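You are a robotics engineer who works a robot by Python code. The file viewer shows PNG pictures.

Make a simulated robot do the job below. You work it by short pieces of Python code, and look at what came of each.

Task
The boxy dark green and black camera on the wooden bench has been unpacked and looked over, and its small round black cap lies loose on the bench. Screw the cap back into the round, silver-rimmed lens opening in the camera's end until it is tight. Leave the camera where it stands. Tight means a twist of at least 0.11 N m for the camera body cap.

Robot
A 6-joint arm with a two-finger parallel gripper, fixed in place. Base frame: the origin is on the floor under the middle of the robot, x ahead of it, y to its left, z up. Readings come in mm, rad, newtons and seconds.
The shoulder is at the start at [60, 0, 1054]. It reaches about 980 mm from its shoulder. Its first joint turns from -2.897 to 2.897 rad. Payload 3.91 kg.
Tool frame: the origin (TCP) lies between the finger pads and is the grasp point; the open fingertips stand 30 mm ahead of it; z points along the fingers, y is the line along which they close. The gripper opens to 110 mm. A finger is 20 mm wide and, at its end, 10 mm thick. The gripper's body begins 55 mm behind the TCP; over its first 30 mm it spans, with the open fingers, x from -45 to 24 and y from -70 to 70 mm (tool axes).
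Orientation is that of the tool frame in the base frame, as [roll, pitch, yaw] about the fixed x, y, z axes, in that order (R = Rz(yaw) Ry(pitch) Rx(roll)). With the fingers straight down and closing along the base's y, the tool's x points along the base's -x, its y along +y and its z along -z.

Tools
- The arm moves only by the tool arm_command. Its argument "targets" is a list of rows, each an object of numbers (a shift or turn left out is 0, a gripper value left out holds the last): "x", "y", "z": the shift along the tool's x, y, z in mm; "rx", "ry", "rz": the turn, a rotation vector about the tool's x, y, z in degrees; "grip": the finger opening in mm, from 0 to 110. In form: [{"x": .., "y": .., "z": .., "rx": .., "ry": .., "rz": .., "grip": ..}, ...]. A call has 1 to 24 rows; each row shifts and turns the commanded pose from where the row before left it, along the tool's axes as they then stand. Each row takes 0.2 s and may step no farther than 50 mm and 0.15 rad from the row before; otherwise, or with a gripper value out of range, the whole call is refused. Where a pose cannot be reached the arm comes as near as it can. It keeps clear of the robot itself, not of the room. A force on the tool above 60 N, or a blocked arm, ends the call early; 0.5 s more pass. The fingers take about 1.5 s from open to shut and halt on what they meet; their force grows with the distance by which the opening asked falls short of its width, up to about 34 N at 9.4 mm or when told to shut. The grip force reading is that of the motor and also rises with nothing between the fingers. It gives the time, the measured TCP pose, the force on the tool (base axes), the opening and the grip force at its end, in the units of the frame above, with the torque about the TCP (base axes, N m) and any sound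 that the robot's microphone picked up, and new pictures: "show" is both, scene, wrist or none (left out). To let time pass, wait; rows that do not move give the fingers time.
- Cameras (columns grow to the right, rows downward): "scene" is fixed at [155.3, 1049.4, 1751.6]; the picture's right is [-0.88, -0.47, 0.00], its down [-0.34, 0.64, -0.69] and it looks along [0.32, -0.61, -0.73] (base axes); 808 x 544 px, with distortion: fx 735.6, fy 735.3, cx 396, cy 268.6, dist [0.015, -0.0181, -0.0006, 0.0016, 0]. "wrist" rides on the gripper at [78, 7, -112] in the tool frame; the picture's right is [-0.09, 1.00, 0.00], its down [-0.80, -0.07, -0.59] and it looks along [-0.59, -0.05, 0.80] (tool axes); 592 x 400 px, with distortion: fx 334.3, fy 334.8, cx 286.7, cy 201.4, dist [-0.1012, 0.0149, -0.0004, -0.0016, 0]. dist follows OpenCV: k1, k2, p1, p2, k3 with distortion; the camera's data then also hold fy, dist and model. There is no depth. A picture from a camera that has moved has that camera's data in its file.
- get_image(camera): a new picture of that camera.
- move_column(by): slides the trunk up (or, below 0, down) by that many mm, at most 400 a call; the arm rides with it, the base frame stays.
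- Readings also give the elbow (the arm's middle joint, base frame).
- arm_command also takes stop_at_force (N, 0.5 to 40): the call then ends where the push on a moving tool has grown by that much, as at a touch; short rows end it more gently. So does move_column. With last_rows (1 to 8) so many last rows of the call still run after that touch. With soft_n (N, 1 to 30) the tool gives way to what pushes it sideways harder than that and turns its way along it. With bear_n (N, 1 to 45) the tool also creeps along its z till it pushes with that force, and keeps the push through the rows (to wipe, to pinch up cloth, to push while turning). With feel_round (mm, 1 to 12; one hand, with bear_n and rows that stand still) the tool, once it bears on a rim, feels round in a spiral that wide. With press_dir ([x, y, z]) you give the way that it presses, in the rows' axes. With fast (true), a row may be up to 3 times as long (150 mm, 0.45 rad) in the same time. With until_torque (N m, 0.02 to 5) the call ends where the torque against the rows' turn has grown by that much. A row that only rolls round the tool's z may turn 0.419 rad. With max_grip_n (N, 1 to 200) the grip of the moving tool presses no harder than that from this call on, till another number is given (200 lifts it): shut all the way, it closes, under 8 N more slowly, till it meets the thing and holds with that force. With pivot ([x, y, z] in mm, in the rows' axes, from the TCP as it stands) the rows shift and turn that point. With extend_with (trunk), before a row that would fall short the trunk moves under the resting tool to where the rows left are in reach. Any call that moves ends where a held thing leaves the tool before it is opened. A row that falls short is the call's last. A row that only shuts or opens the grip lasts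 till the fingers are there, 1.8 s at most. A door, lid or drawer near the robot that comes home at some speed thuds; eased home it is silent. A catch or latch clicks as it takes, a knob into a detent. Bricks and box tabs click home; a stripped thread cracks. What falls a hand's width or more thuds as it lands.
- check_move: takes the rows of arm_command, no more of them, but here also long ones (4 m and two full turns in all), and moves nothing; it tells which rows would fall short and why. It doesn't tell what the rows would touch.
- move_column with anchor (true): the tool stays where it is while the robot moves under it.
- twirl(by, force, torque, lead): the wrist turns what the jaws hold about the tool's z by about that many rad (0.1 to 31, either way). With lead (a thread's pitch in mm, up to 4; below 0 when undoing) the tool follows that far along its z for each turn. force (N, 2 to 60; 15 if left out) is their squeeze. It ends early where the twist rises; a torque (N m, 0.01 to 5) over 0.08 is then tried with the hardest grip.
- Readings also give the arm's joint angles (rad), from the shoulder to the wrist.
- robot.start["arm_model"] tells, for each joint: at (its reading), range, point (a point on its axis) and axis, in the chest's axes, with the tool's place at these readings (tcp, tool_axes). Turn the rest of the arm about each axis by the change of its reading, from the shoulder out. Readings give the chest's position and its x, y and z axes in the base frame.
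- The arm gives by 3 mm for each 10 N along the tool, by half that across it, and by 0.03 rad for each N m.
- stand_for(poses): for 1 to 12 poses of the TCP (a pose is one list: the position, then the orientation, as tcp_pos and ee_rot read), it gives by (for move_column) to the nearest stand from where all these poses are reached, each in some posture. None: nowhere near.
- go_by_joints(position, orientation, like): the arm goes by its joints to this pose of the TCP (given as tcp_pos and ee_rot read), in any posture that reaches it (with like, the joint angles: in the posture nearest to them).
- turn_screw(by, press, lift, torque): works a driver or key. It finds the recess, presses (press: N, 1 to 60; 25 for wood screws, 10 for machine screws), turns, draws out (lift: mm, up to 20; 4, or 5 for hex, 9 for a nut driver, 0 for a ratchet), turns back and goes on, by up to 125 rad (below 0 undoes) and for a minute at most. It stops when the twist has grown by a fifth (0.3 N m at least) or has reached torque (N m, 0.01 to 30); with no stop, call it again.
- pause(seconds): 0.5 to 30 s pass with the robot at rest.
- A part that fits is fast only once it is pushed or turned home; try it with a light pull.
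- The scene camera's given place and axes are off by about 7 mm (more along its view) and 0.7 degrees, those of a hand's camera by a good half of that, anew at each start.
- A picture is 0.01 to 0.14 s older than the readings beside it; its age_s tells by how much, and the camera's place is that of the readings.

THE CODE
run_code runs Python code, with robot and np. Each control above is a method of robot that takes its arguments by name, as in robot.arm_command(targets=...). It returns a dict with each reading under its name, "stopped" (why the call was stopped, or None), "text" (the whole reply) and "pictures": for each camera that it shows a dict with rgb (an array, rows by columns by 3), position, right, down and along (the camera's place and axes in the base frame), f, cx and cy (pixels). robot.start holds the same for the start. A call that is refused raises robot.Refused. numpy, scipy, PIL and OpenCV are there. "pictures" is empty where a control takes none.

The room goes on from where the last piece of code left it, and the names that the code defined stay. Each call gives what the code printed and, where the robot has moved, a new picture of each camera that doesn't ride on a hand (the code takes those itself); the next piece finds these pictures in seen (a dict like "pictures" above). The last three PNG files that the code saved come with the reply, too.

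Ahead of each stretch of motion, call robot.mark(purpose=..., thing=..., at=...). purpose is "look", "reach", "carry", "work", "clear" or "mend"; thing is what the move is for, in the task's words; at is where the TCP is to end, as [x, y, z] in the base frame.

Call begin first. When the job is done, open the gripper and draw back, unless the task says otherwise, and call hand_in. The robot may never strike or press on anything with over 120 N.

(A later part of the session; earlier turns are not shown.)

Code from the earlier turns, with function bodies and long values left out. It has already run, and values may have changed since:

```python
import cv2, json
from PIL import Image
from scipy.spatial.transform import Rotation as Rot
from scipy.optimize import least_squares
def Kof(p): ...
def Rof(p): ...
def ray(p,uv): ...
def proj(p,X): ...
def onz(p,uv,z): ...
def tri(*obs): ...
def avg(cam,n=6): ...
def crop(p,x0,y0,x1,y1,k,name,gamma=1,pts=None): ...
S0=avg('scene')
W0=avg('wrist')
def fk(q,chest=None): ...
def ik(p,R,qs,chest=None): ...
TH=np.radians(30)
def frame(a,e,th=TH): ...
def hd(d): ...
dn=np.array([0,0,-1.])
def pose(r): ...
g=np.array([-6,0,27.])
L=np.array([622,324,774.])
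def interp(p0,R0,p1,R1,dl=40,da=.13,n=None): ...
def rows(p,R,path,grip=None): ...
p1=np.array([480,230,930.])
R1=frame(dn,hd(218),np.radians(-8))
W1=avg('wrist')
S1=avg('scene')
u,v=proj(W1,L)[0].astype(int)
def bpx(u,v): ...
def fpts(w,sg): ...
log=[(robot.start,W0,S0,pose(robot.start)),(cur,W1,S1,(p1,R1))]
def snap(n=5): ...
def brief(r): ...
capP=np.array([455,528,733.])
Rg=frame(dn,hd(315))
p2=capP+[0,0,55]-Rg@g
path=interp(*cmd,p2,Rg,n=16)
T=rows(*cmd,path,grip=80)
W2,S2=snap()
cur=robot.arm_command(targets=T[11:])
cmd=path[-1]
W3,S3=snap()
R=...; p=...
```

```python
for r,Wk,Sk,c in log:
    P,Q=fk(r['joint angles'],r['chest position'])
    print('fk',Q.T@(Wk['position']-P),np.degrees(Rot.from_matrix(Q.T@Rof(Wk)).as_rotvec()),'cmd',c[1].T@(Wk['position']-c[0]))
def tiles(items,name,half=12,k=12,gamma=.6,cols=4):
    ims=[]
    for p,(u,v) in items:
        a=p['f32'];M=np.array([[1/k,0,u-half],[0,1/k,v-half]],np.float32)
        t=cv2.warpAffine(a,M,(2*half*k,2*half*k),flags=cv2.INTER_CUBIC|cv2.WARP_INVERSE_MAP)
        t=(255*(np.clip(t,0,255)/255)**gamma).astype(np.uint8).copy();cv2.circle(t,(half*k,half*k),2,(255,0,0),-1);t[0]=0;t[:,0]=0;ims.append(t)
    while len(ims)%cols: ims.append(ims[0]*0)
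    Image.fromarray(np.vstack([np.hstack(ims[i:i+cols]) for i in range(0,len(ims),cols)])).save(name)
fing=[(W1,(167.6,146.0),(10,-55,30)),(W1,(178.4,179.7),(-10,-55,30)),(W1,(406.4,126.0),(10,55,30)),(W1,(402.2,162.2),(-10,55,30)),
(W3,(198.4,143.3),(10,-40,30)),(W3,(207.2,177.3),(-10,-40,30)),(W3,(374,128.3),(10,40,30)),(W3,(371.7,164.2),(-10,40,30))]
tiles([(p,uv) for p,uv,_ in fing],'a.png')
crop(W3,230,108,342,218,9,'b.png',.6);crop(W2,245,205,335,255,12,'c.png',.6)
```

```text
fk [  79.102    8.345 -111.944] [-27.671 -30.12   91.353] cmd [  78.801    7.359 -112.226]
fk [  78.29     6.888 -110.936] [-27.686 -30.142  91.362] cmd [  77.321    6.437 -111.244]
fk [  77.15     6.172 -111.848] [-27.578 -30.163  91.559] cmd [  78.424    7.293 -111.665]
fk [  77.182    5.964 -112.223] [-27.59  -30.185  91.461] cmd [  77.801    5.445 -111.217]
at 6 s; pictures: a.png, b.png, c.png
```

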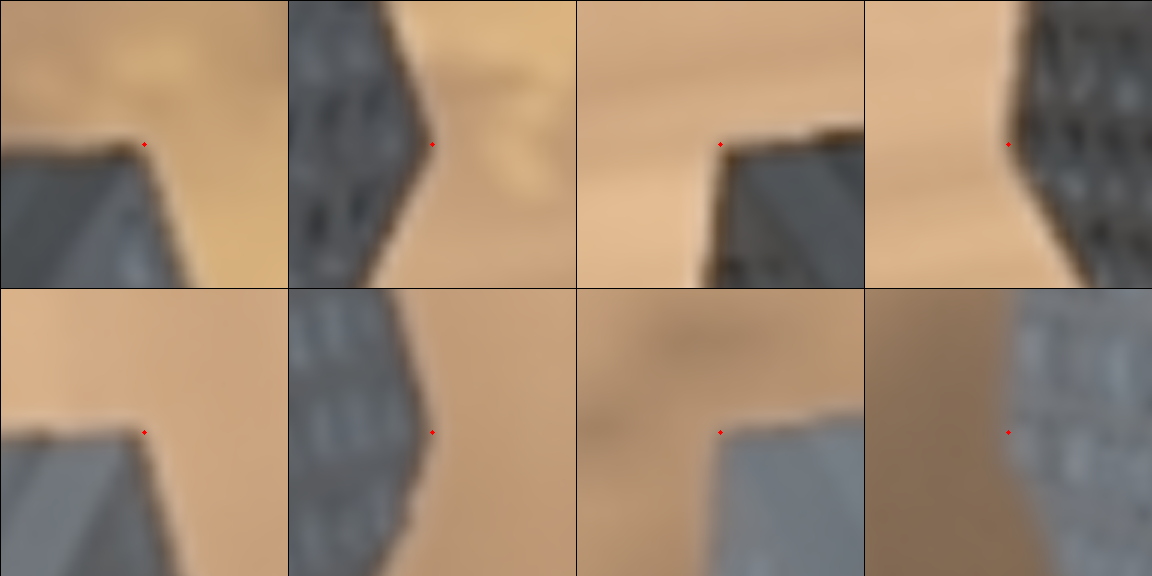

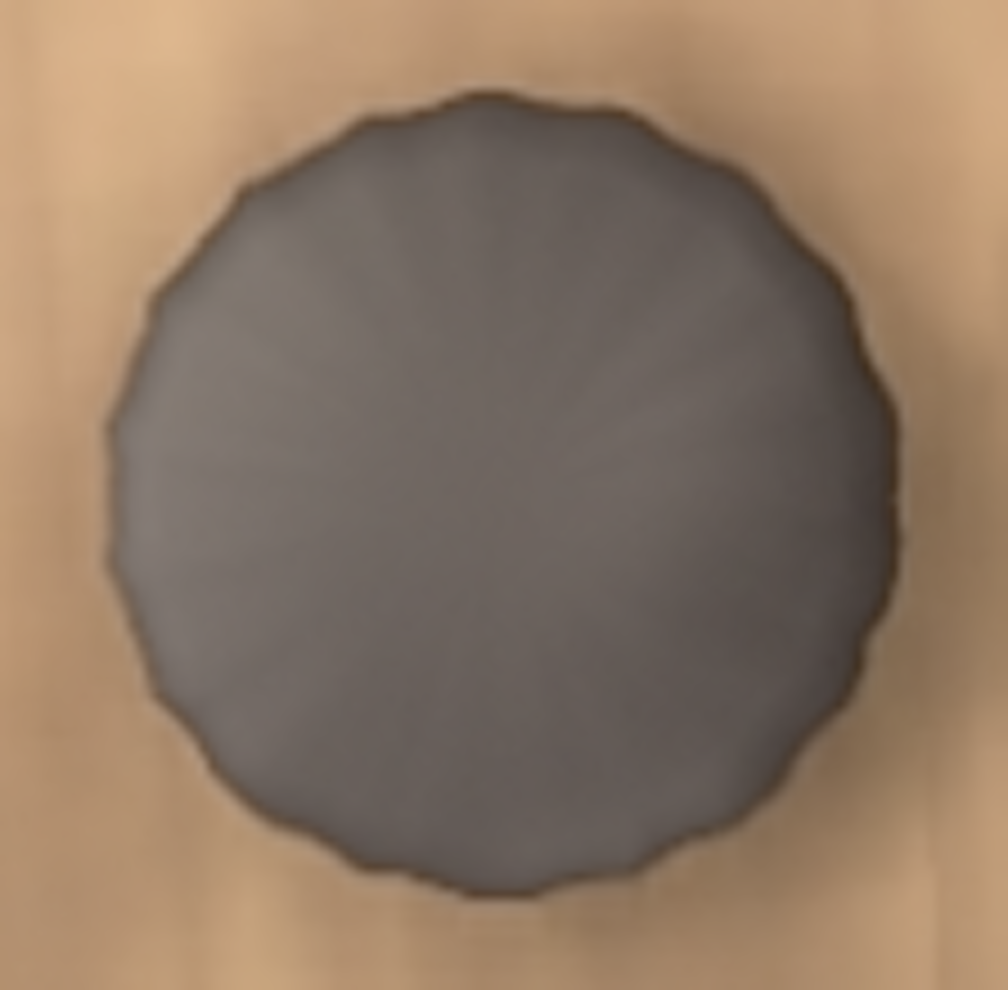

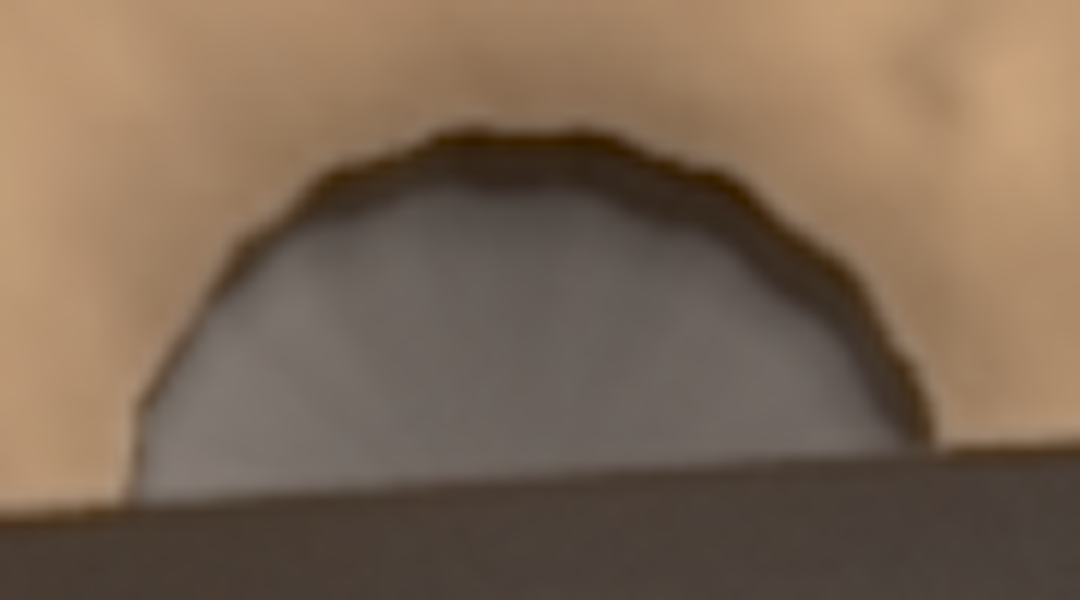

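```python
from scipy.ndimage import map_coordinates, gaussian_filter1d
camT0=np.array([78.1,6.7,-111.6]);camR0=Rot.from_rotvec(np.radians([-27.63,-30.15,91.43])).as_matrix()
def bestpose(r,Wk):
    p,R=pose(r);P,Q=fk(r['joint angles'],r['chest position']);Rc=Rof(Wk)@camR0.T
    Rm=Rot.from_matrix([R,Q,Rc]).mean().as_matrix();return (p+P+Wk['position']-Rm@camT0)/3,Rm
def mk(p,pos,R):
    q=dict(p);q['position']=pos;q['right'],q['down'],q['along']=R.T;return q
def edge(p,pt,n,rad=4,sign=1,ch=0):
    s=np.arange(-rad-2,rad+2.01,.1);n=np.array(n)/np.linalg.norm(n);P=np.array(pt)+s[:,None]*n
    v=map_coordinates(p['f32'][...,ch],[P[:,1],P[:,0]],order=1);d=sign*gaussian_filter1d(v,6,order=1)*10
    if sign==0:d=np.abs(gaussian_filter1d(v,6,order=1)*10)
    i=20+np.argmax(d[20:-20]);return P[i],d[i]
def outline(p,c,r,angs,rad):
    return np.array([edge(p,np.array(c)+r*hd(t)[:2],hd(t)[:2],rad)[0] for t in angs])
sil={'S':outline(S0,(382.4,436.4),18,range(0,360,8),4),1:outline(W1,(504.5,159.5),23,[t for t in range(0,360,6) if not 125<t<175],5),2:outline(W2,(289,248),33,range(195,338,4),4),3:outline(W3,(285.6,162.5),44,range(0,360,4),4)}
def rect(p,c,z,half=60,res=.5):
    xs=np.arange(-half,half,res);X,Y=np.meshgrid(c[0]+xs,c[1]+xs);uv=proj(p,np.c_[X.ravel(),Y.ravel(),np.full(X.size,z)]).astype(np.float32).reshape(*X.shape,2)
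    return cv2.remap(p['f32'],uv[...,0],uv[...,1],cv2.INTER_CUBIC)
V={'S':S0,0:W0,1:W1,2:W2,3:W3}
c=onz(S0,(432,435),724)
Image.fromarray(np.clip(np.hstack([rect(V[k],c,724,70) for k in V]),0,255).astype(np.uint8)).save('a.png');print(c)
crop(W1,465,125,545,195,10,'b.png',.55,[sil[1]])
feats={'pap1':{'S':(371,233.2),0:(328.2,211.3),1:(113,152.5)},'pap2':{'S':(361.5,188.5),1:(9.5,161.8)},'cc1':{'S':(358.5,331),0:(473,148),1:bpx(862,217),2:(152.5,10.5)},'cc2':{'S':(352.6,332.2),2:(141.5,21)}}
tiles([(V[k],uv) for f in feats.values() for k,uv in f.items()],'c.png',half=10)
```

```text
[388.884 487.1   724.   ]
at 6 s; pictures: a.png, b.png, c.png
```

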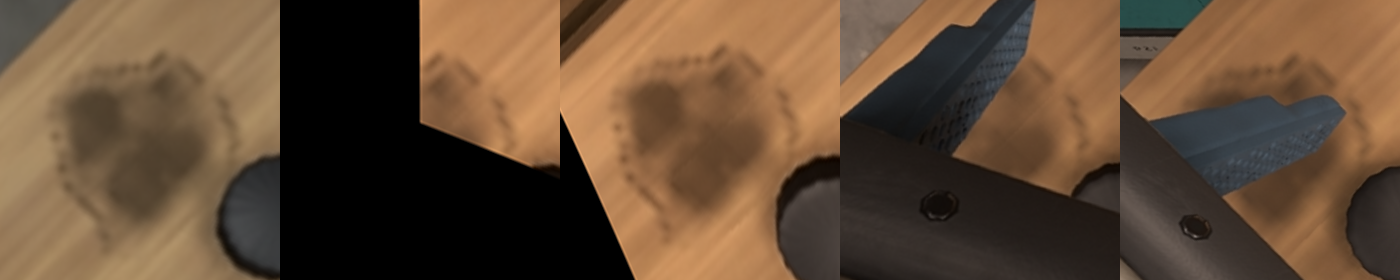

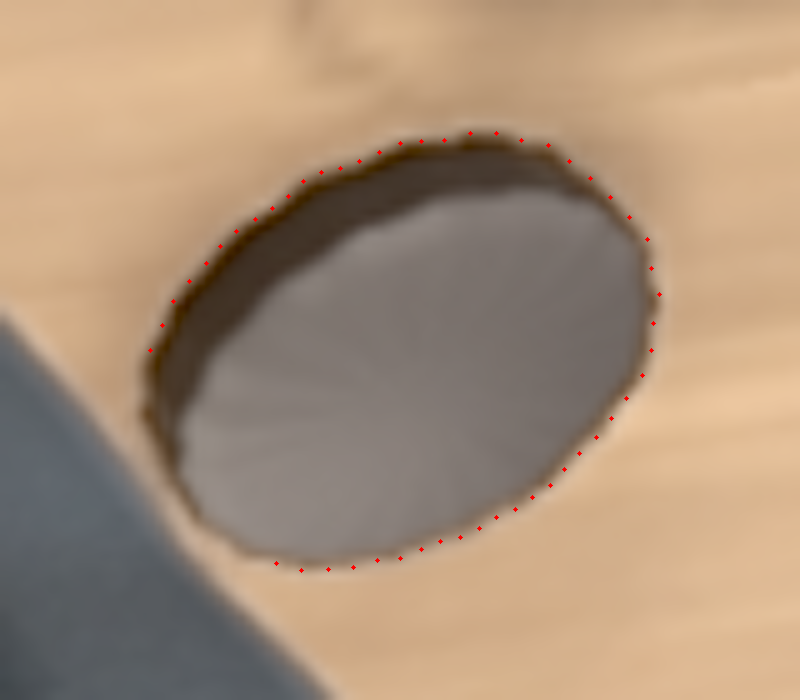

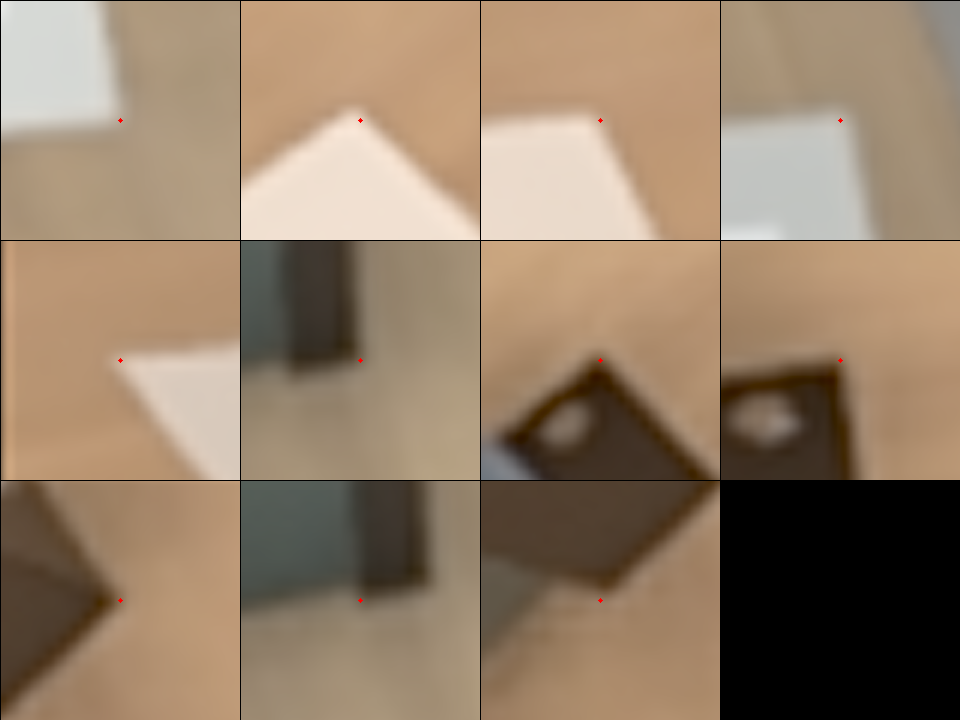

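```python
feats={'pap1':{'S':(371.2,233.8),0:(327.8,210.1),1:(112.5,151.7)},'pap2':{'S':(362.3,187.6),1:(8.9,161.5)},'cc1':{'S':(358.5,331.6),0:(473,147.4),1:(324.5,174.8),2:(152.5,10.5)},'cc2':{'S':(352.6,332.8),2:(142.1,20.6)}}
def match(c,keys,half,ref,z=724,res=.25,mar=6):
    def hp(a):
        a=np.log(a[...,:2].mean(-1)+5).astype(np.float32);return cv2.GaussianBlur(a,(0,0),3)-cv2.GaussianBlur(a,(0,0),16)
    c=np.array([c[0],c[1],z]);m=int(mar/res);t=hp(rect(V[ref],c,z,half+mar,res))[m:-m,m:-m];out={}
    for k in keys:
        s=cv2.matchTemplate(hp(rect(V[k],c,z,half+mar,res)),t,cv2.TM_CCOEFF_NORMED);j,i=np.unravel_index(s.argmax(),s.shape)
        d=np.array([i-m,j-m,0])*res;print(k,d,round(float(s.max()),2),end='; ');out[k]=proj(V[k],c+d)[0]
    print();return out
c0=np.array([388.9,487.1])
feats['b1']=match(c0+[14,-35],['S',0,1,3],9,1)
feats['b2']=match(c0+[44,-10],['S',0,1,2,3],11,1)
feats['b3']=match(c0+[26,-33],['S',0,1,2,3],9,1)
feats['b4']=match([632,212],['S',0,1],22,0)
def silres(p,pts,c,r,z0,z1):
    out=[]
    n=cv2.undistortPoints(np.array(pts,float)[:,None],Kof(p),np.array(p['dist'],float))[:,0];d=np.c_[n,np.ones(len(n))]@Rof(p).T;o=p['position']
    A=(o+d*((z0-o[2])/d[:,2])[:,None])[:,:2]-c;B=(o+d*((z1-o[2])/d[:,2])[:,None])[:,:2]-c
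    t=np.clip(-(A*(B-A)).sum(1)/((B-A)**2).sum(1),0,1);Pm=A+t[:,None]*(B-A)
    return (np.linalg.norm(Pm,axis=1)-r)/((z0-o[2])/d[:,2])*p['f']
bp=[bestpose(r,Wk) for r,Wk,_,_ in log];fn=list(feats)
def views(x):
    cT=camT0+x[0:3];cR=Rot.from_rotvec(x[3:6]/1000).as_matrix()@camR0
    v={'S':mk(S0,S0['position']+x[6:9],Rot.from_rotvec(x[9:12]/1000).as_matrix()@Rof(S0)),'T':mk(W0,cT,cR)}
    for k in range(4):
        d=x[22+6*k:28+6*k];R=Rot.from_rotvec(d[3:]/1000).as_matrix()@bp[k][1];v[k]=mk(V[k],bp[k][0]+d[:3]+R@cT,R@cR)
    return v
def res(x,sf):
    v=views(x);o=[x[0:3]/2.5,x[3:6]/5,x[6:9]/6,x[9:12]/9,x[18:21]/sf,[x[21]/.3]]
    for k in range(4): o+= [x[22+6*k:25+6*k]/.5,x[25+6*k:28+6*k]/1.2]
    for p,uv,X in fing: o.append((proj(v['T'],np.array(X)+[np.sign(X[0])*x[18],np.sign(X[1])*x[19],x[20]])[0]-uv)/.4)
    for k in sil: o.append((silres(v[k],sil[k],x[12:14],x[14],x[15],x[16])-x[21])/.8)
    for i,f in enumerate(fn):
        X=x[46+3*i:49+3*i]
        for k,uv in feats[f].items(): o.append((proj(v[k],X)[0]-uv)/.4)
        if f[0] in 'bp': o.append([(X[2]-x[17])/.4])
    return np.concatenate(o)
x0=np.zeros(46+3*len(fn));x0[12:18]=[455,528,28,728,737,724]
for i,f in enumerate(fn): x0[46+3*i:49+3*i]=tri(*[(V[k],uv) for k,uv in feats[f].items()])[0]
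for sf in (1.,.1,.4):
    r=least_squares(res,x0,args=(sf,),loss='soft_l1',f_scale=2);x=r.x;sd=np.sqrt(np.diag(np.linalg.inv(r.jac.T@r.jac)))
    print('cost',r.cost,len(r.fun),'\nmount',x[:6],sd[:6],'\nscene',x[6:12],'\ncap',x[12:18],sd[12:18],'fing',x[18:22],'\n',x[22:46].reshape(4,6))
print(dict(zip(fn,x[46:].reshape(-1,3))));xb=x.copy();VB=views(xb)
```

```text
S [-0.5   3.75  0.  ] 0.99; 0 [-1.   3.5  0. ] 0.89; 1 [0. 0. 0.] 1.0; 3 [5.75 4.75 0.  ] 0.92; 
S [0.25 4.   0.  ] 0.99; code11:5: RuntimeWarning: invalid value encountered in log
  a=np.log(a[...,:2].mean(-1)+5).astype(np.float32);return cv2.GaussianBlur(a,(0,0),3)-cv2.GaussianBlur(a,(0,0),16)
0 [-6. -6.  0.] 0.0; 1 [0. 0. 0.] 1.0; 2 [4.75 3.   0.  ] 0.98; 3 [6.   5.75 0.  ] 0.65; 
S [0.25 4.   0.  ] 0.99; 0 [-2.    4.25  0.  ] 1.0; 1 [0. 0. 0.] 1.0; 2 [5.  3.5 0. ] 0.95; 3 [4.5 3.  0. ] 0.56; 
S [ 3.   -3.75  0.  ] 0.98; 0 [0. 0. 0.] 1.0; 1 [ 0.5 -2.   0. ] 0.91; 
cost 77.51911937775333 340 
mount [-2.37   0.115  0.785 -0.444 -1.129  4.707] [0.694 0.336 1.16  1.601 2.15  1.465] 
scene [ 5.112 -1.283  0.451  4.484  0.763 -1.633] 
cap [459.851 530.189  28.859 719.438 730.042 720.103] [0.474 0.53  0.218 1.278 1.383 1.268] fing [-0.531  0.684 -0.322 -0.034] 
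 [[ 0.03   0.112  0.262  1.134  0.048 -0.475]
 [ 0.094 -0.036 -0.044 -0.622 -0.356 -0.096]
 [-0.075  0.043  0.188  0.076 -0.07   0.669]
 [-0.082 -0.111 -0.433  0.193 -0.073 -0.148]]
cost 88.07315191260892 340 
mount [-3.331 -0.063  2.573 -0.827 -0.113  4.223] [0.377 0.311 0.392 1.562 1.934 1.452] 
scene [ 5.797 -2.189 -0.965  5.063  1.276 -1.23 ] 
cap [460.137 530.103  28.792 717.831 728.395 718.522] [0.41  0.468 0.215 0.887 1.001 0.885] fing [-0.532  0.106 -0.007 -0.004] 
 [[ 0.073  0.205  0.244  1.256 -0.08  -0.331]
 [-0.065 -0.193 -0.095 -0.907 -0.151 -0.045]
 [-0.021  0.031  0.249  0.054 -0.148  0.67 ]
 [-0.024 -0.028 -0.407  0.234 -0.102 -0.162]]
cost 79.08341406927174 340 
mount [-2.658  0.074  1.464 -0.514 -0.824  4.627] [0.615 0.324 0.847 1.573 2.059 1.441] 
scene [ 5.406 -1.644 -0.069  4.712  0.934 -1.566] 
cap [459.976 530.119  28.838 718.844 729.428 719.518] [0.43  0.48  0.217 1.121 1.226 1.11 ] fing [-0.55   0.516 -0.078 -0.025] 
 [[ 0.052  0.144  0.259  1.184 -0.009 -0.44 ]
 [ 0.049 -0.093 -0.058 -0.718 -0.3   -0.088]
 [-0.057  0.043  0.204  0.073 -0.091  0.664]
 [-0.078 -0.082 -0.426  0.207 -0.074 -0.157]]
{'pap1': array([700.619, 134.099, 719.42 ]), 'pap2': array([785.084,  22.198, 719.548]), 'cc1': array([598.974, 362.397, 719.148]), 'cc2': array([606.766, 370.607, 719.719]), 'b1': array([406.857, 457.676, 719.536]), 'b2': array([437.129, 483.259, 718.889]), 'b3': array([418.829, 459.42 , 720.152]), 'b4': array([638.004, 211.088, 719.563])}
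at 6 s; pictures: none, as the robot has not moved
```

```python
Vraw=dict(V);V={k:VB[k] for k in Vraw}
feats['b1']=match([407,456],['S',0,1,3],8,1,z=719.5,mar=3)
feats['b2']=match([437,481],['S',1,2,3],8,1,z=719.5,mar=3)
feats['b3']=match([419,459],['S',0,1,2],9,1,z=719.5,mar=3)
feats['b4']=match([638,211],['S',0,1],18,0,z=719.5,mar=3)
for sf in (1.,.1,.4):
    r=least_squares(res,xb,args=(sf,),loss='soft_l1',f_scale=2);x=r.x;C=np.linalg.inv(r.jac.T@r.jac);sd=np.sqrt(np.diag(C))
    print('cost',r.cost,len(r.fun),'\nmount',x[:6],sd[:6],'\nscene',x[6:12],'\ncap',x[12:18],sd[12:18],'fing',x[18:22],np.sqrt(C[15,15]+C[17,17]-2*C[15,17]))
xb=x.copy();VB=views(xb)
def circ(c,r,n,k=48):
    n=np.array(n,float)/np.linalg.norm(n);u=np.cross(n,[.3,.1,.9] if abs(n[2])<.9 else [1,0,0]);u/=np.linalg.norm(u);v=np.cross(n,u);t=np.linspace(0,2*np.pi,k,endpoint=False)
    return np.array(c)+r*(np.cos(t)[:,None]*u+np.sin(t)[:,None]*v)
cs=[circ([*x[12:14],z],x[14],dn) for z in x[15:17]]
crop(W1,465,125,545,195,12,'a.png',.45,[proj(VB[1],c) for c in cs]);crop(W2,245,205,335,255,12,'b.png',.45,[proj(VB[2],c) for c in cs]);crop(S0,352,408,412,464,16,'c.png',.45,[proj(VB['S'],c) for c in cs])
```

```text
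S [-0.25  0.25  0.  ] 0.99; 0 [0. 1. 0.] 1.0; 1 [0. 0. 0.] 1.0; 3 [-0.25  0.5   0.  ] 0.98; 
S [0.   0.25 0.  ] 0.99; 1 [0. 0. 0.] 1.0; 2 [0.   0.25 0.  ] 1.0; 3 [0.75 1.25 0.  ] 0.93; 
S [0.   0.25 0.  ] 0.99; 0 [0. 1. 0.] 1.0; 1 [0. 0. 0.] 1.0; 2 [0.   0.25 0.  ] 0.99; 
S [ 0.   -0.25  0.  ] 0.99; 0 [0. 0. 0.] 1.0; 1 [ 0.   -0.25  0.  ] 0.99; 
cost 23.654006792317908 336 
mount [-2.248  0.259  0.624  0.329 -1.256  4.936] [0.694 0.328 1.154 1.55  2.142 1.454] 
scene [ 2.513 -1.99   0.395  5.55  -1.786 -1.732] 
cap [459.892 530.266  28.984 719.478 729.891 719.503] [0.471 0.529 0.215 1.269 1.372 1.257] fing [-0.517  0.752 -0.303 -0.079] 0.4600650944638952
cost 34.59985590468797 336 
mount [-3.321  0.059  2.544 -0.102 -0.067  4.396] [0.379 0.301 0.397 1.504 1.927 1.442] 
scene [ 3.145 -2.98  -1.162  6.2   -1.326 -1.288] 
cap [460.195 530.188  28.912 717.724 728.095 717.777] [0.409 0.467 0.212 0.874 0.986 0.867] fing [-0.529  0.115 -0.007 -0.046] 0.46007525504459795
cost 25.335293344151538 336 
mount [-2.566  0.211  1.324  0.239 -0.899  4.84 ] [0.62  0.316 0.852 1.52  2.054 1.43 ] 
scene [ 2.778 -2.37  -0.155  5.796 -1.64  -1.653] 
cap [460.019 530.201  28.962 718.856 729.249 718.89 ] [0.429 0.479 0.214 1.117 1.219 1.102] fing [-0.539  0.569 -0.076 -0.069] 0.4599941546087129
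at 6 s; pictures: a.png, b.png, c.png
```

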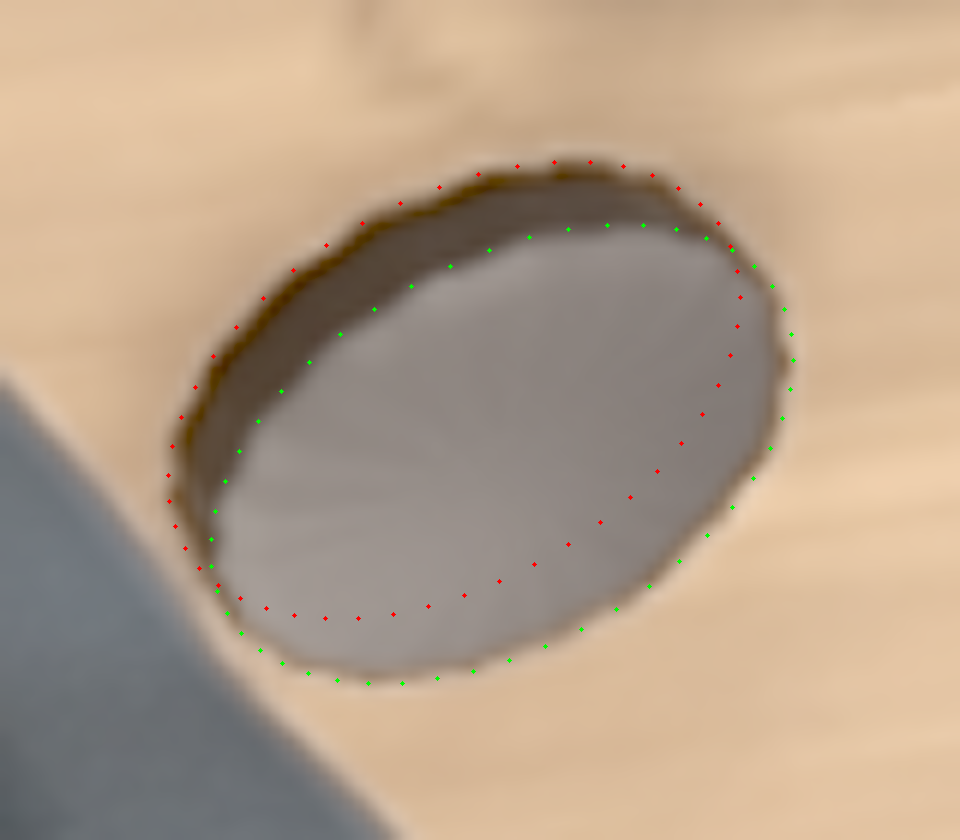

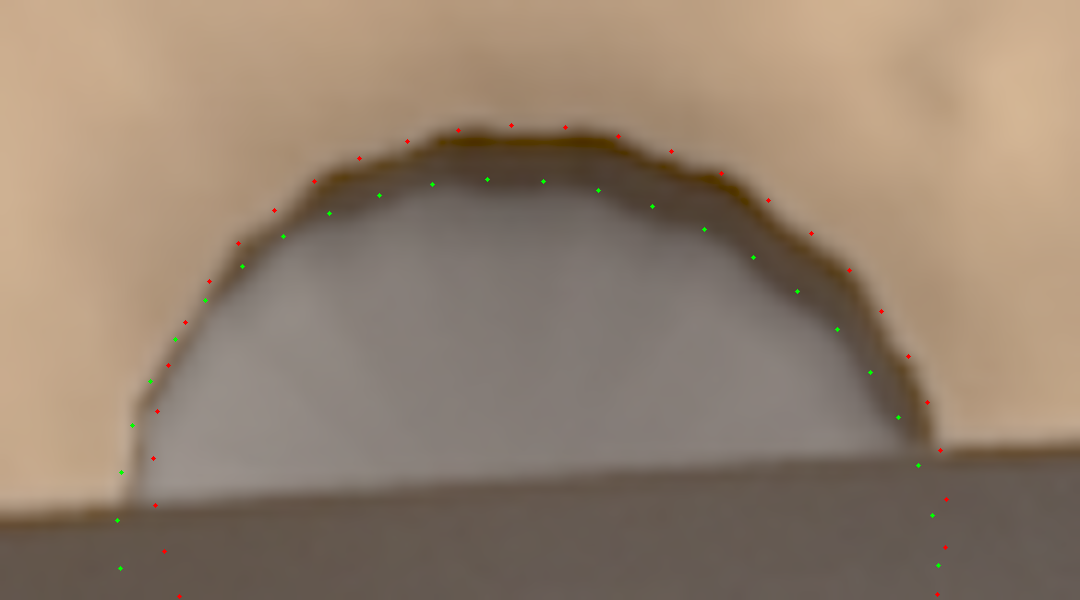

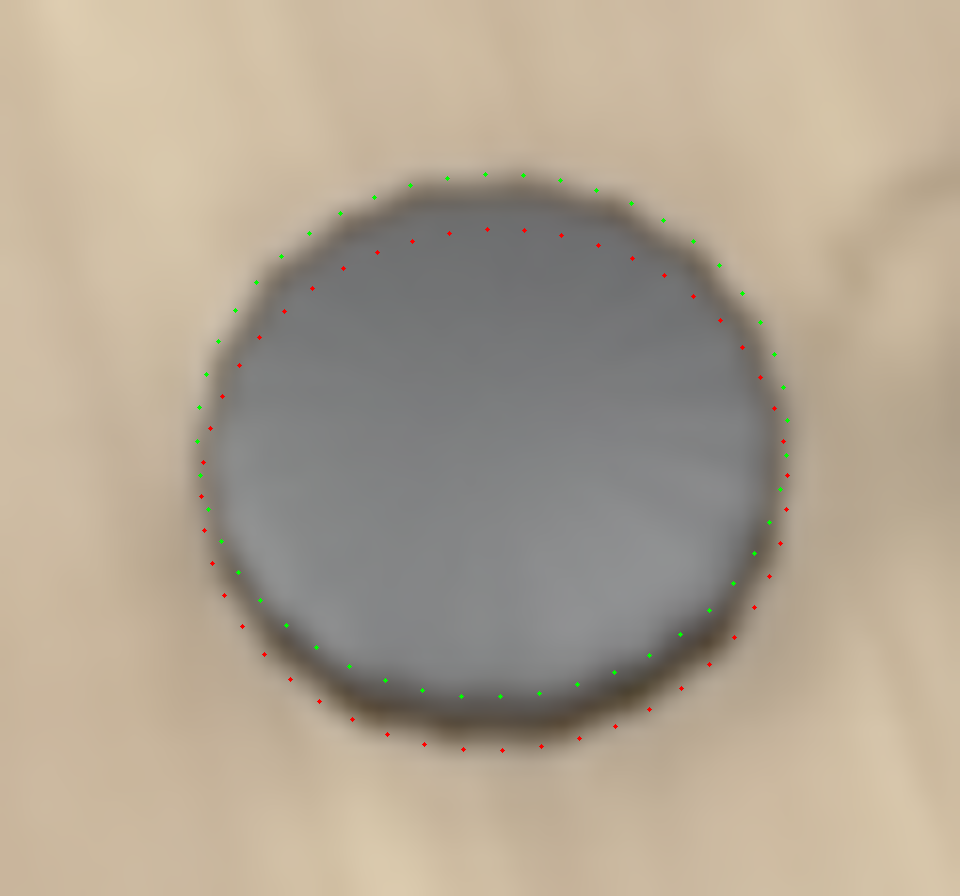

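```python
for (r,Wk,Sk,c),b in zip(log,bp): print(c[0]-b[0])
aT=np.array([-np.sin(TH),0,np.cos(TH)]);eT=np.array([np.cos(TH),0,np.sin(TH)])
corner=np.array([-9.7,0,30.]);gT=corner+3*eT+2*aT   # cap's underside centre in the tool frame
capB=np.array([460.0,530.2,719.0]);pg=capB-Rg@gT
robot.mark(purpose='reach',thing='cap',at=list(pg))
path=interp(*cmd,pg+[0,0,8],Rg,n=3)
cur=robot.arm_command(targets=rows(*cmd,path,grip=72));cmd=path[-1];brief(cur)
path=interp(*cmd,pg,Rg,n=3)
cur=robot.arm_command(targets=rows(*cmd,path),stop_at_force=3);cmd=path[-1];brief(cur);W4,S4=snap()
camT=VB['T']['position'];camR=Rof(VB['T']);WT=VB['T']
def cal(i):
    r,Wk,_,_=log[i];P,Q=bestpose(r,Wk);return mk(Wk,P+Q@camT,Q@camR)
C4=cal(-1);print(cmd[0],bestpose(cur,W4)[0])
crop(W4,170,70,410,260,5,'a.png',.6,[proj(C4,circ([460,530.2,729.3],29,dn))])
```

```text
[ 0.084  0.128 -0.338]
[-1.414 -0.053 -0.547]
[ 0.945  0.805 -0.449]
[-0.576 -0.883  0.028]
t 6.8 p [452.2, 539.1, 760.5] rot [-3.141, -0.522, -0.784] F [0.1, -0.3, 0.0] T [-0.02, 0.01, -0.04] w 71.9 0.2 q [-1.087, 1.218, 0.0, 1.08, -0.567, 1.086, -0.937] stop None
t 7.9 p [453.8, 538.5, 752.8] rot [-3.141, -0.522, -0.784] F [-0.2, 0.1, -0.8] T [0.01, -0.01, -0.02] w 71.9 0.1 q [-1.086, 1.234, 0.0, 1.072, -0.571, 1.079, -0.935] stop None
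[453.212 536.988 751.831] [454.395 538.241 752.363]
at 8 s; pictures: scene, a.png
```

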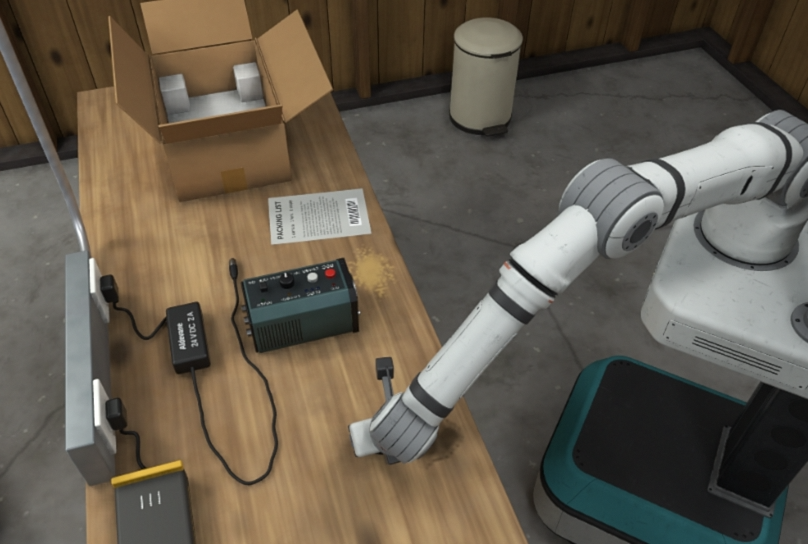

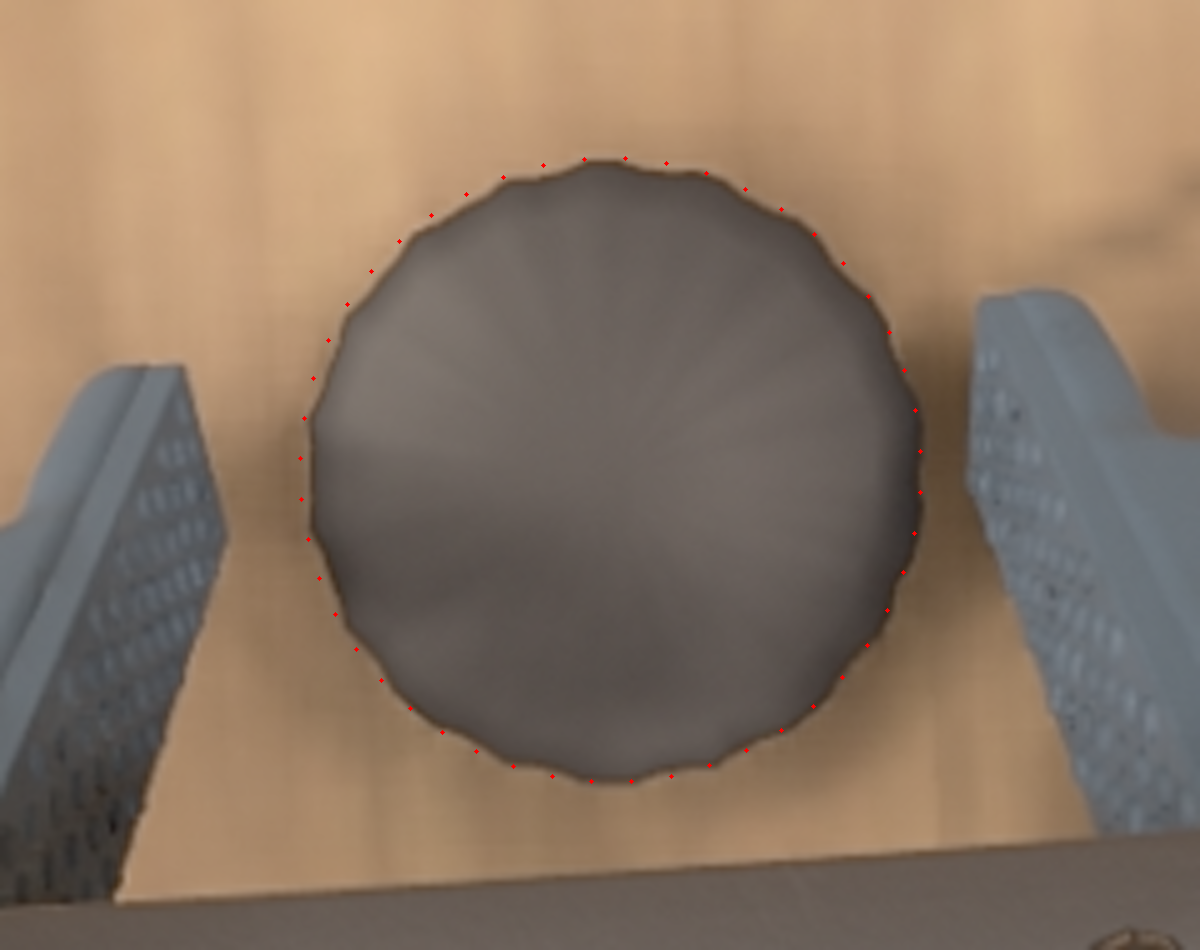

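```python
def capfit(Wk,c=(291,164),r=61,rad=4,angs=None,R=28.96):
    pts=outline(Wk,c,r,angs or [t for t in range(0,360,3) if 20<(t+5)%180<160],rad)
    D=np.array([ray(WT,uv)[1] for uv in pts])
    def f(X):
        P=camT+D*(((X-camT)@aT)/(D@aT))[:,None];return np.linalg.norm(P-X,axis=1)-R
    s=least_squares(f,gT-10.3*aT,loss='soft_l1',f_scale=.5);return s.x,s.fun.std(),pts
X,sd,_=capfit(W4,(293,164));print(X,sd,'a,e vs corner',(X-corner)@aT,(X-corner)@eT)
path=[(cmd[0]+Rg@(np.array([0,1.7,0])+.4*aT),Rg)]
cur=robot.arm_command(targets=rows(*cmd,path,grip=0)+[{'grip':0}]*5,max_grip_n=22);cmd=path[-1];print(cur['text']);W5,S5=snap()
X,sd,pts=capfit(W5,(289,164));print(X,sd,'a,e vs corner',(X-corner)@aT,(X-corner)@eT)
crop(W5,170,70,410,260,5,'a.png',.6,[pts])
```

```text
[-3.933  2.152 25.667] 0.26202838375376336 a,e vs corner -6.635823500716917 2.8278843221235967
time: 9.2
tcp_pos: [452.9, 536.4, 752.2]
ee_rot: [-3.141, -0.522, -0.782]
wrist_force: [0.9, 0.7, 0.8]
mean force: [-0.27, 0.12, 0.62]
wrist_torque: [0.01, -0.01, 0.0]
width: 56.1
gripper_force: 20.2
joint angles: [-1.086, 1.229, 0.0, 1.086, -0.572, 1.072, -0.93]
elbow: [243.9, 344.9, 1153.9]
joints allow a turn about the tool's z of: [3.84, -2.094]
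trunk travel left (down, up): [-479.0, 131.0]
chest position: [0.5, -0.6, 1053.4]
chest axes: [[1.0, 0.0002, -0.0001], [-0.0002, 1.0, -0.0001], [0.0001, 0.0001, 1.0]]
[-3.872  0.027 24.641] 0.3346086521276061 a,e vs corner -7.554720879214224 2.3677550644493324
at 9 s; pictures: scene, a.png
```

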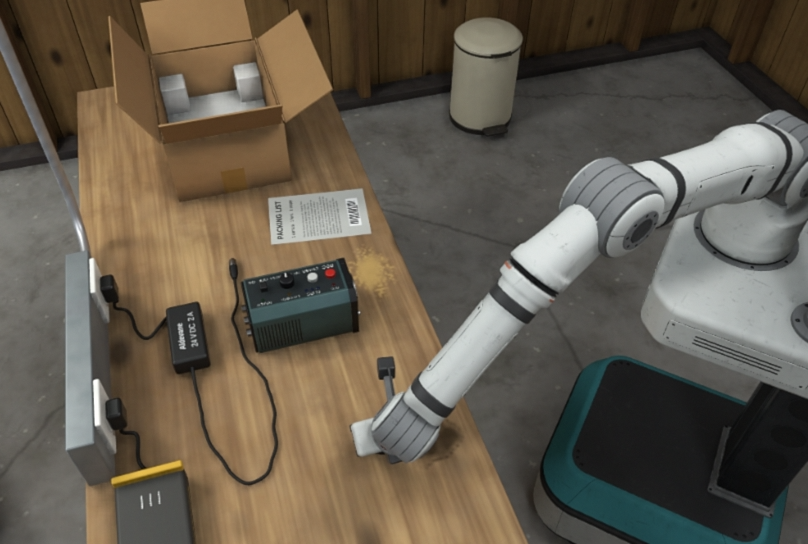

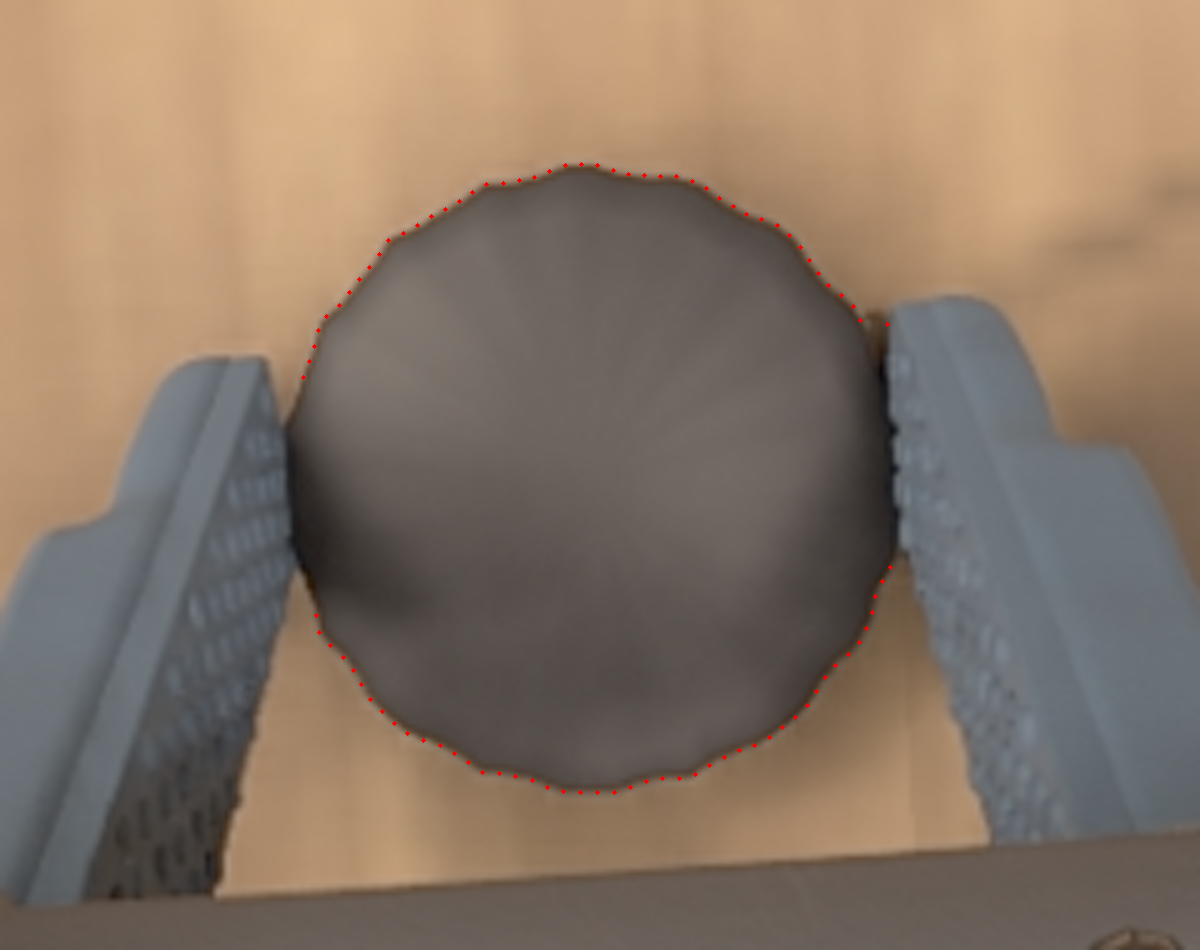

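```python
capTop=X.copy();pts5=pts.copy()
SC=VB['S'];C1=VB[1];zb=719.0
c1=xb[46:].reshape(-1,3)[2];c3=onz(C1,bpx(195,322),c1[2]);print(c1,c3,np.linalg.norm(c1-c3),np.degrees(np.arctan2(*(c1-c3)[1::-1]))-90)
def lineyaw(p,A,B,z,sign,ch=0,rad=2,n=30):
    A=np.array(A,float);B=np.array(B,float);nn=np.array([-(B-A)[1],(B-A)[0]])
    uv=np.array([edge(p,A+(B-A)*t,nn,rad,sign,ch)[0] for t in np.linspace(0,1,n)]);P=np.array([onz(p,u,z) for u in uv])[:,:2]
    _,s,vt=np.linalg.svd(P-P.mean(0));return np.degrees(np.arctan2(vt[0,1],vt[0,0]))%180,s[1]/np.sqrt(n),P.mean(0)
print('far top edge',lineyaw(SC,(247,278.5),(334,260),830,-1))
print('chamfer low',lineyaw(SC,(255,322.5),(346,302),810,-1,ch=2))
print('chamfer up',lineyaw(SC,(255,307.5),(343,288.5),830,1,ch=2))
print('face bottom',lineyaw(C1,bpx(340,297),bpx(840,220),zb,-1))
def ellpts(p,c,A,B,ang,sign,angs,rad=2.5):
    Rm=Rot.from_euler('z',ang,degrees=True).as_matrix()[:2,:2]
    return np.array([edge(p,np.array(c)+Rm@(hd(t)[:2]*[A,B]),Rm@(hd(t)[:2]/[A,B]),rad,sign)[0] for t in angs])
o1=ellpts(W1,bpx(520,490),31.5,22.5,-13,-1,[t for t in range(0,360,6) if not 50<t<130]);i1=ellpts(W1,bpx(518,482),20.5,14.5,-13,1,range(0,360,8))
def onplane(p,pts,X,n):
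    D=np.array([ray(p,uv)[1] for uv in pts]);o=p['position'];return o+D*(((X-o)@n)/(D@n))[:,None]
for off in (4,6,8):
    def f(y):
        n=hd(44);X=y[:3];return np.r_[np.linalg.norm(onplane(C1,o1,X,n)-X,axis=1)-y[3],np.linalg.norm(onplane(C1,i1,X,n)-X,axis=1)-y[4],10*(((c1+c3)/2-X)@n-off)]
    s=least_squares(f,[625,325,770,33,21]);print(off,s.x,s.fun.std())
    if off==6: L=s.x[:3];ro,ri=s.x[3:]
crop(S0,320,245,380,345,10,'b.png',.55,[proj(SC,circ(L,ro,hd(44)))])
crop(W1,217,148,357,268,8,'a.png',.6,[proj(C1,circ(L,ro,hd(44))),proj(C1,circ(L,ri,hd(44))),proj(C1,circ(L+6*hd(44),ro,hd(44)))])
print('bench edge',lineyaw(VB[3],(494.5,10),(502,215),zb,0,rad=4))
```

```text
[599.316 362.378 718.621] [672.526 286.569 718.621] 105.38850639906165 44.00060423588715
far top edge (np.float64(44.186336047262785), np.float64(0.3248021580659722), array([722.244, 372.909]))
chamfer low (np.float64(44.29252961216622), np.float64(0.09413687670658935), array([665.414, 432.819]))
chamfer up (np.float64(44.21022984633629), np.float64(1.705588529056425), array([673.631, 421.128]))
face bottom (np.float64(134.70956401820195), np.float64(0.16503947905377567), array([628.649, 331.728]))
4 [633.239 321.492 767.22   34.836  23.212] 0.261593899647733
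6 [631.501 320.413 769.218  34.57   23.035] 0.2595965288767189
8 [629.763 319.333 771.217  34.304  22.858] 0.2575991581056916
bench edge (np.float64(134.99410882916453), np.float64(0.31301639598412245), array([371.433, 408.088]))
at 9 s; pictures: b.png, a.png
```

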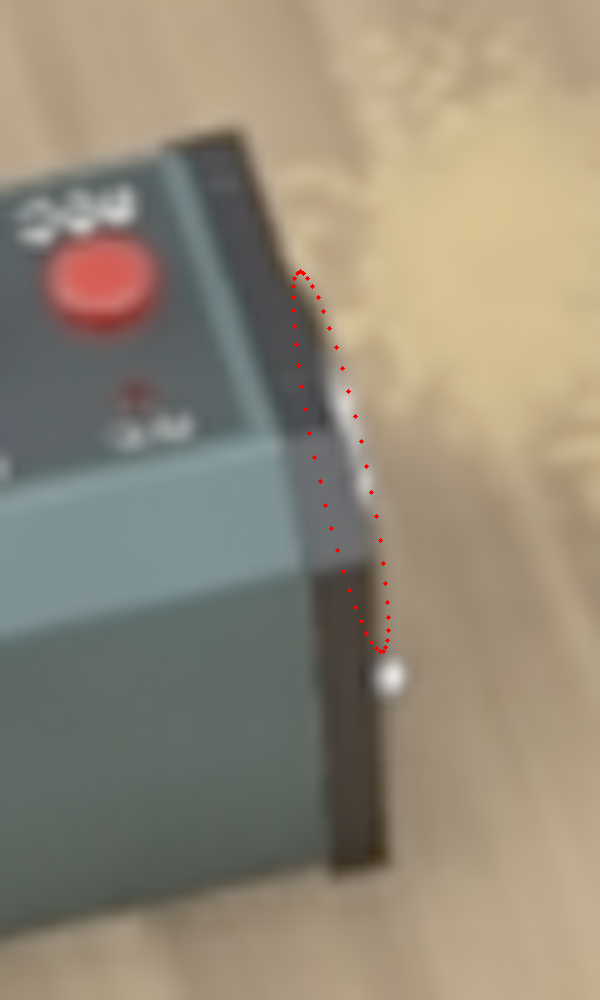

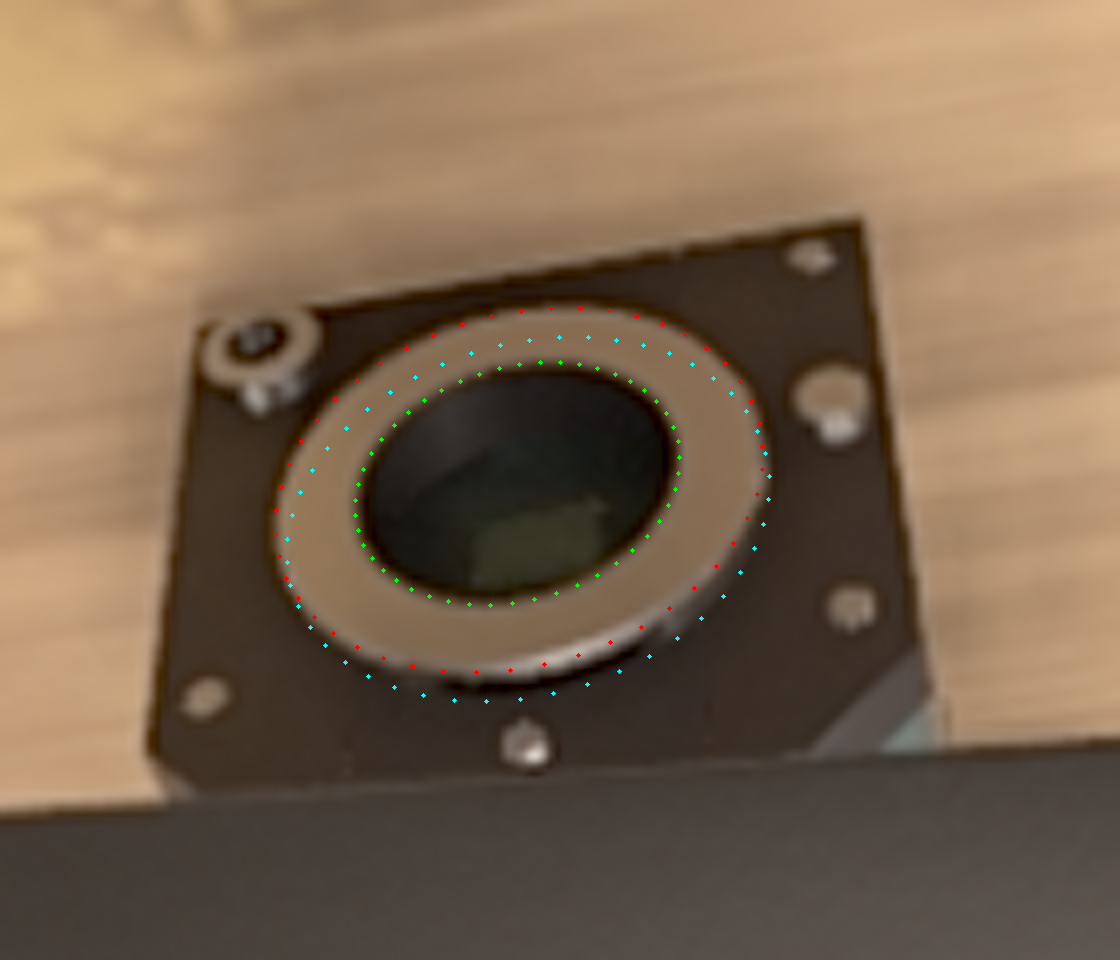

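```python
L=np.array([632.4,321.0,768.2]);a=hd(44.3);gT=capTop+10.3*aT
def at(ph,s=0,off=(0,0,0)):
    R=frame(a,Rot.from_rotvec(a*np.radians(ph)).apply(dn));return L+s*a+np.array(off)-R@gT,R
hand={'fing':[[x,y,z] for x in(-10,10) for y,z in((-46,30),(46,30),(-54,8),(54,8),(-56,-55),(56,-55))],'body':[[x,y,z] for x in(-25,25) for y in(-72,72) for z in(-55,-105)],'cam':[[80+x,7+y,-122+z] for x in(-20,20) for y in(-16,16) for z in(-20,20)],'cap':circ(gT,29,aT,12)}
def clear(p,R): return {k:round(float((p+np.array(v)@R.T)[:,2].min()-zb),1) for k,v in hand.items()}
for ph in (-55,-50,-45,0,45,50,55): print(ph,clear(*at(ph)))
PH0=-46
pa,Ra=at(PH0,-70);pa=pa-78*Ra@eT
qa,e=ik(pa,Ra,[-.6,1,0,2,.2,-1.1,-.9]);print(pa,qa,e)
pl=cmd[0]+[0,-15,70];ql,e=ik(pl,Rg,cur['joint angles'])
for t in np.linspace(0,1,11):
    P,Q=fk(ql+(qa-ql)*t);c=P+Q@gT;print(round(t,1),c,'along',round((c-L)@a),'left',round((c-L)@hd(134.3)),clear(P,Q))
```

```text
-55 {'fing': 2.9, 'body': -1.3, 'cam': 15.1, 'cap': 20.9}
-50 {'fing': 4.5, 'body': 3.6, 'cam': 14.5, 'cap': 20.8}
-45 {'fing': 6.3, 'body': 8.8, 'cam': 14.1, 'cap': 20.4}
0 {'fing': 34.5, 'body': 64.0, 'cam': 22.6, 'cap': 20.5}
45 {'fing': 6.3, 'body': 8.7, 'cam': 24.0, 'cap': 20.4}
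50 {'fing': 4.5, 'body': 3.5, 'cam': 25.2, 'cap': 20.2}
55 {'fing': 2.8, 'body': -1.3, 'cam': 26.5, 'cap': 20.2}
[514.592 293.42  828.632] [-0.68   0.904  0.     2.295  0.295 -1.27  -0.857] 3.100681517655007e-13
0.0 [458.331 514.426 787.855] along 11 left 260 {'fing': 71.4, 'body': 137.6, 'cam': 220.8, 'cap': 68.9}
0.1 [453.829 517.387 751.79 ] along 9 left 265 {'fing': 32.5, 'body': 104.9, 'cam': 181.8, 'cap': 27.6}
0.2 [449.945 519.973 726.111] along 8 left 270 {'fing': 3.3, 'body': 79.0, 'cam': 147.9, 'cap': -3.1}
0.3 [449.758 520.526 710.772] along 9 left 270 {'fing': -15.8, 'body': 60.1, 'cam': 120.0, 'cap': -23.0}
0.4 [455.211 516.813 705.058] along 10 left 264 {'fing': -27.5, 'body': 42.3, 'cam': 93.6, 'cap': -32.7}
0.5 [466.792 506.388 707.908] along 11 left 248 {'fing': -30.9, 'body': 30.1, 'cam': 72.8, 'cap': -33.2}
0.6 [483.454 487.074 718.241] along 9 left 223 {'fing': -26.3, 'body': 24.6, 'cam': 58.7, 'cap': -25.5}
0.7 [502.816 457.473 735.207] along 3 left 188 {'fing': -14.6, 'body': 25.2, 'cam': 51.3, 'cap': -10.5}
0.8 [521.581 417.39  758.308] along -12 left 146 {'fing': 3.8, 'body': 31.7, 'cam': 50.4, 'cap': 11.3}
0.9 [536.123 368.083 787.37 ] along -36 left 101 {'fing': 28.7, 'body': 43.9, 'cam': 56.0, 'cap': 39.7}
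1.0 [543.114 312.267 822.383] along -70 left 56 {'fing': 60.1, 'body': 61.9, 'cam': 68.4, 'cap': 74.7}
at 9 s; pictures: none, as the robot has not moved
```

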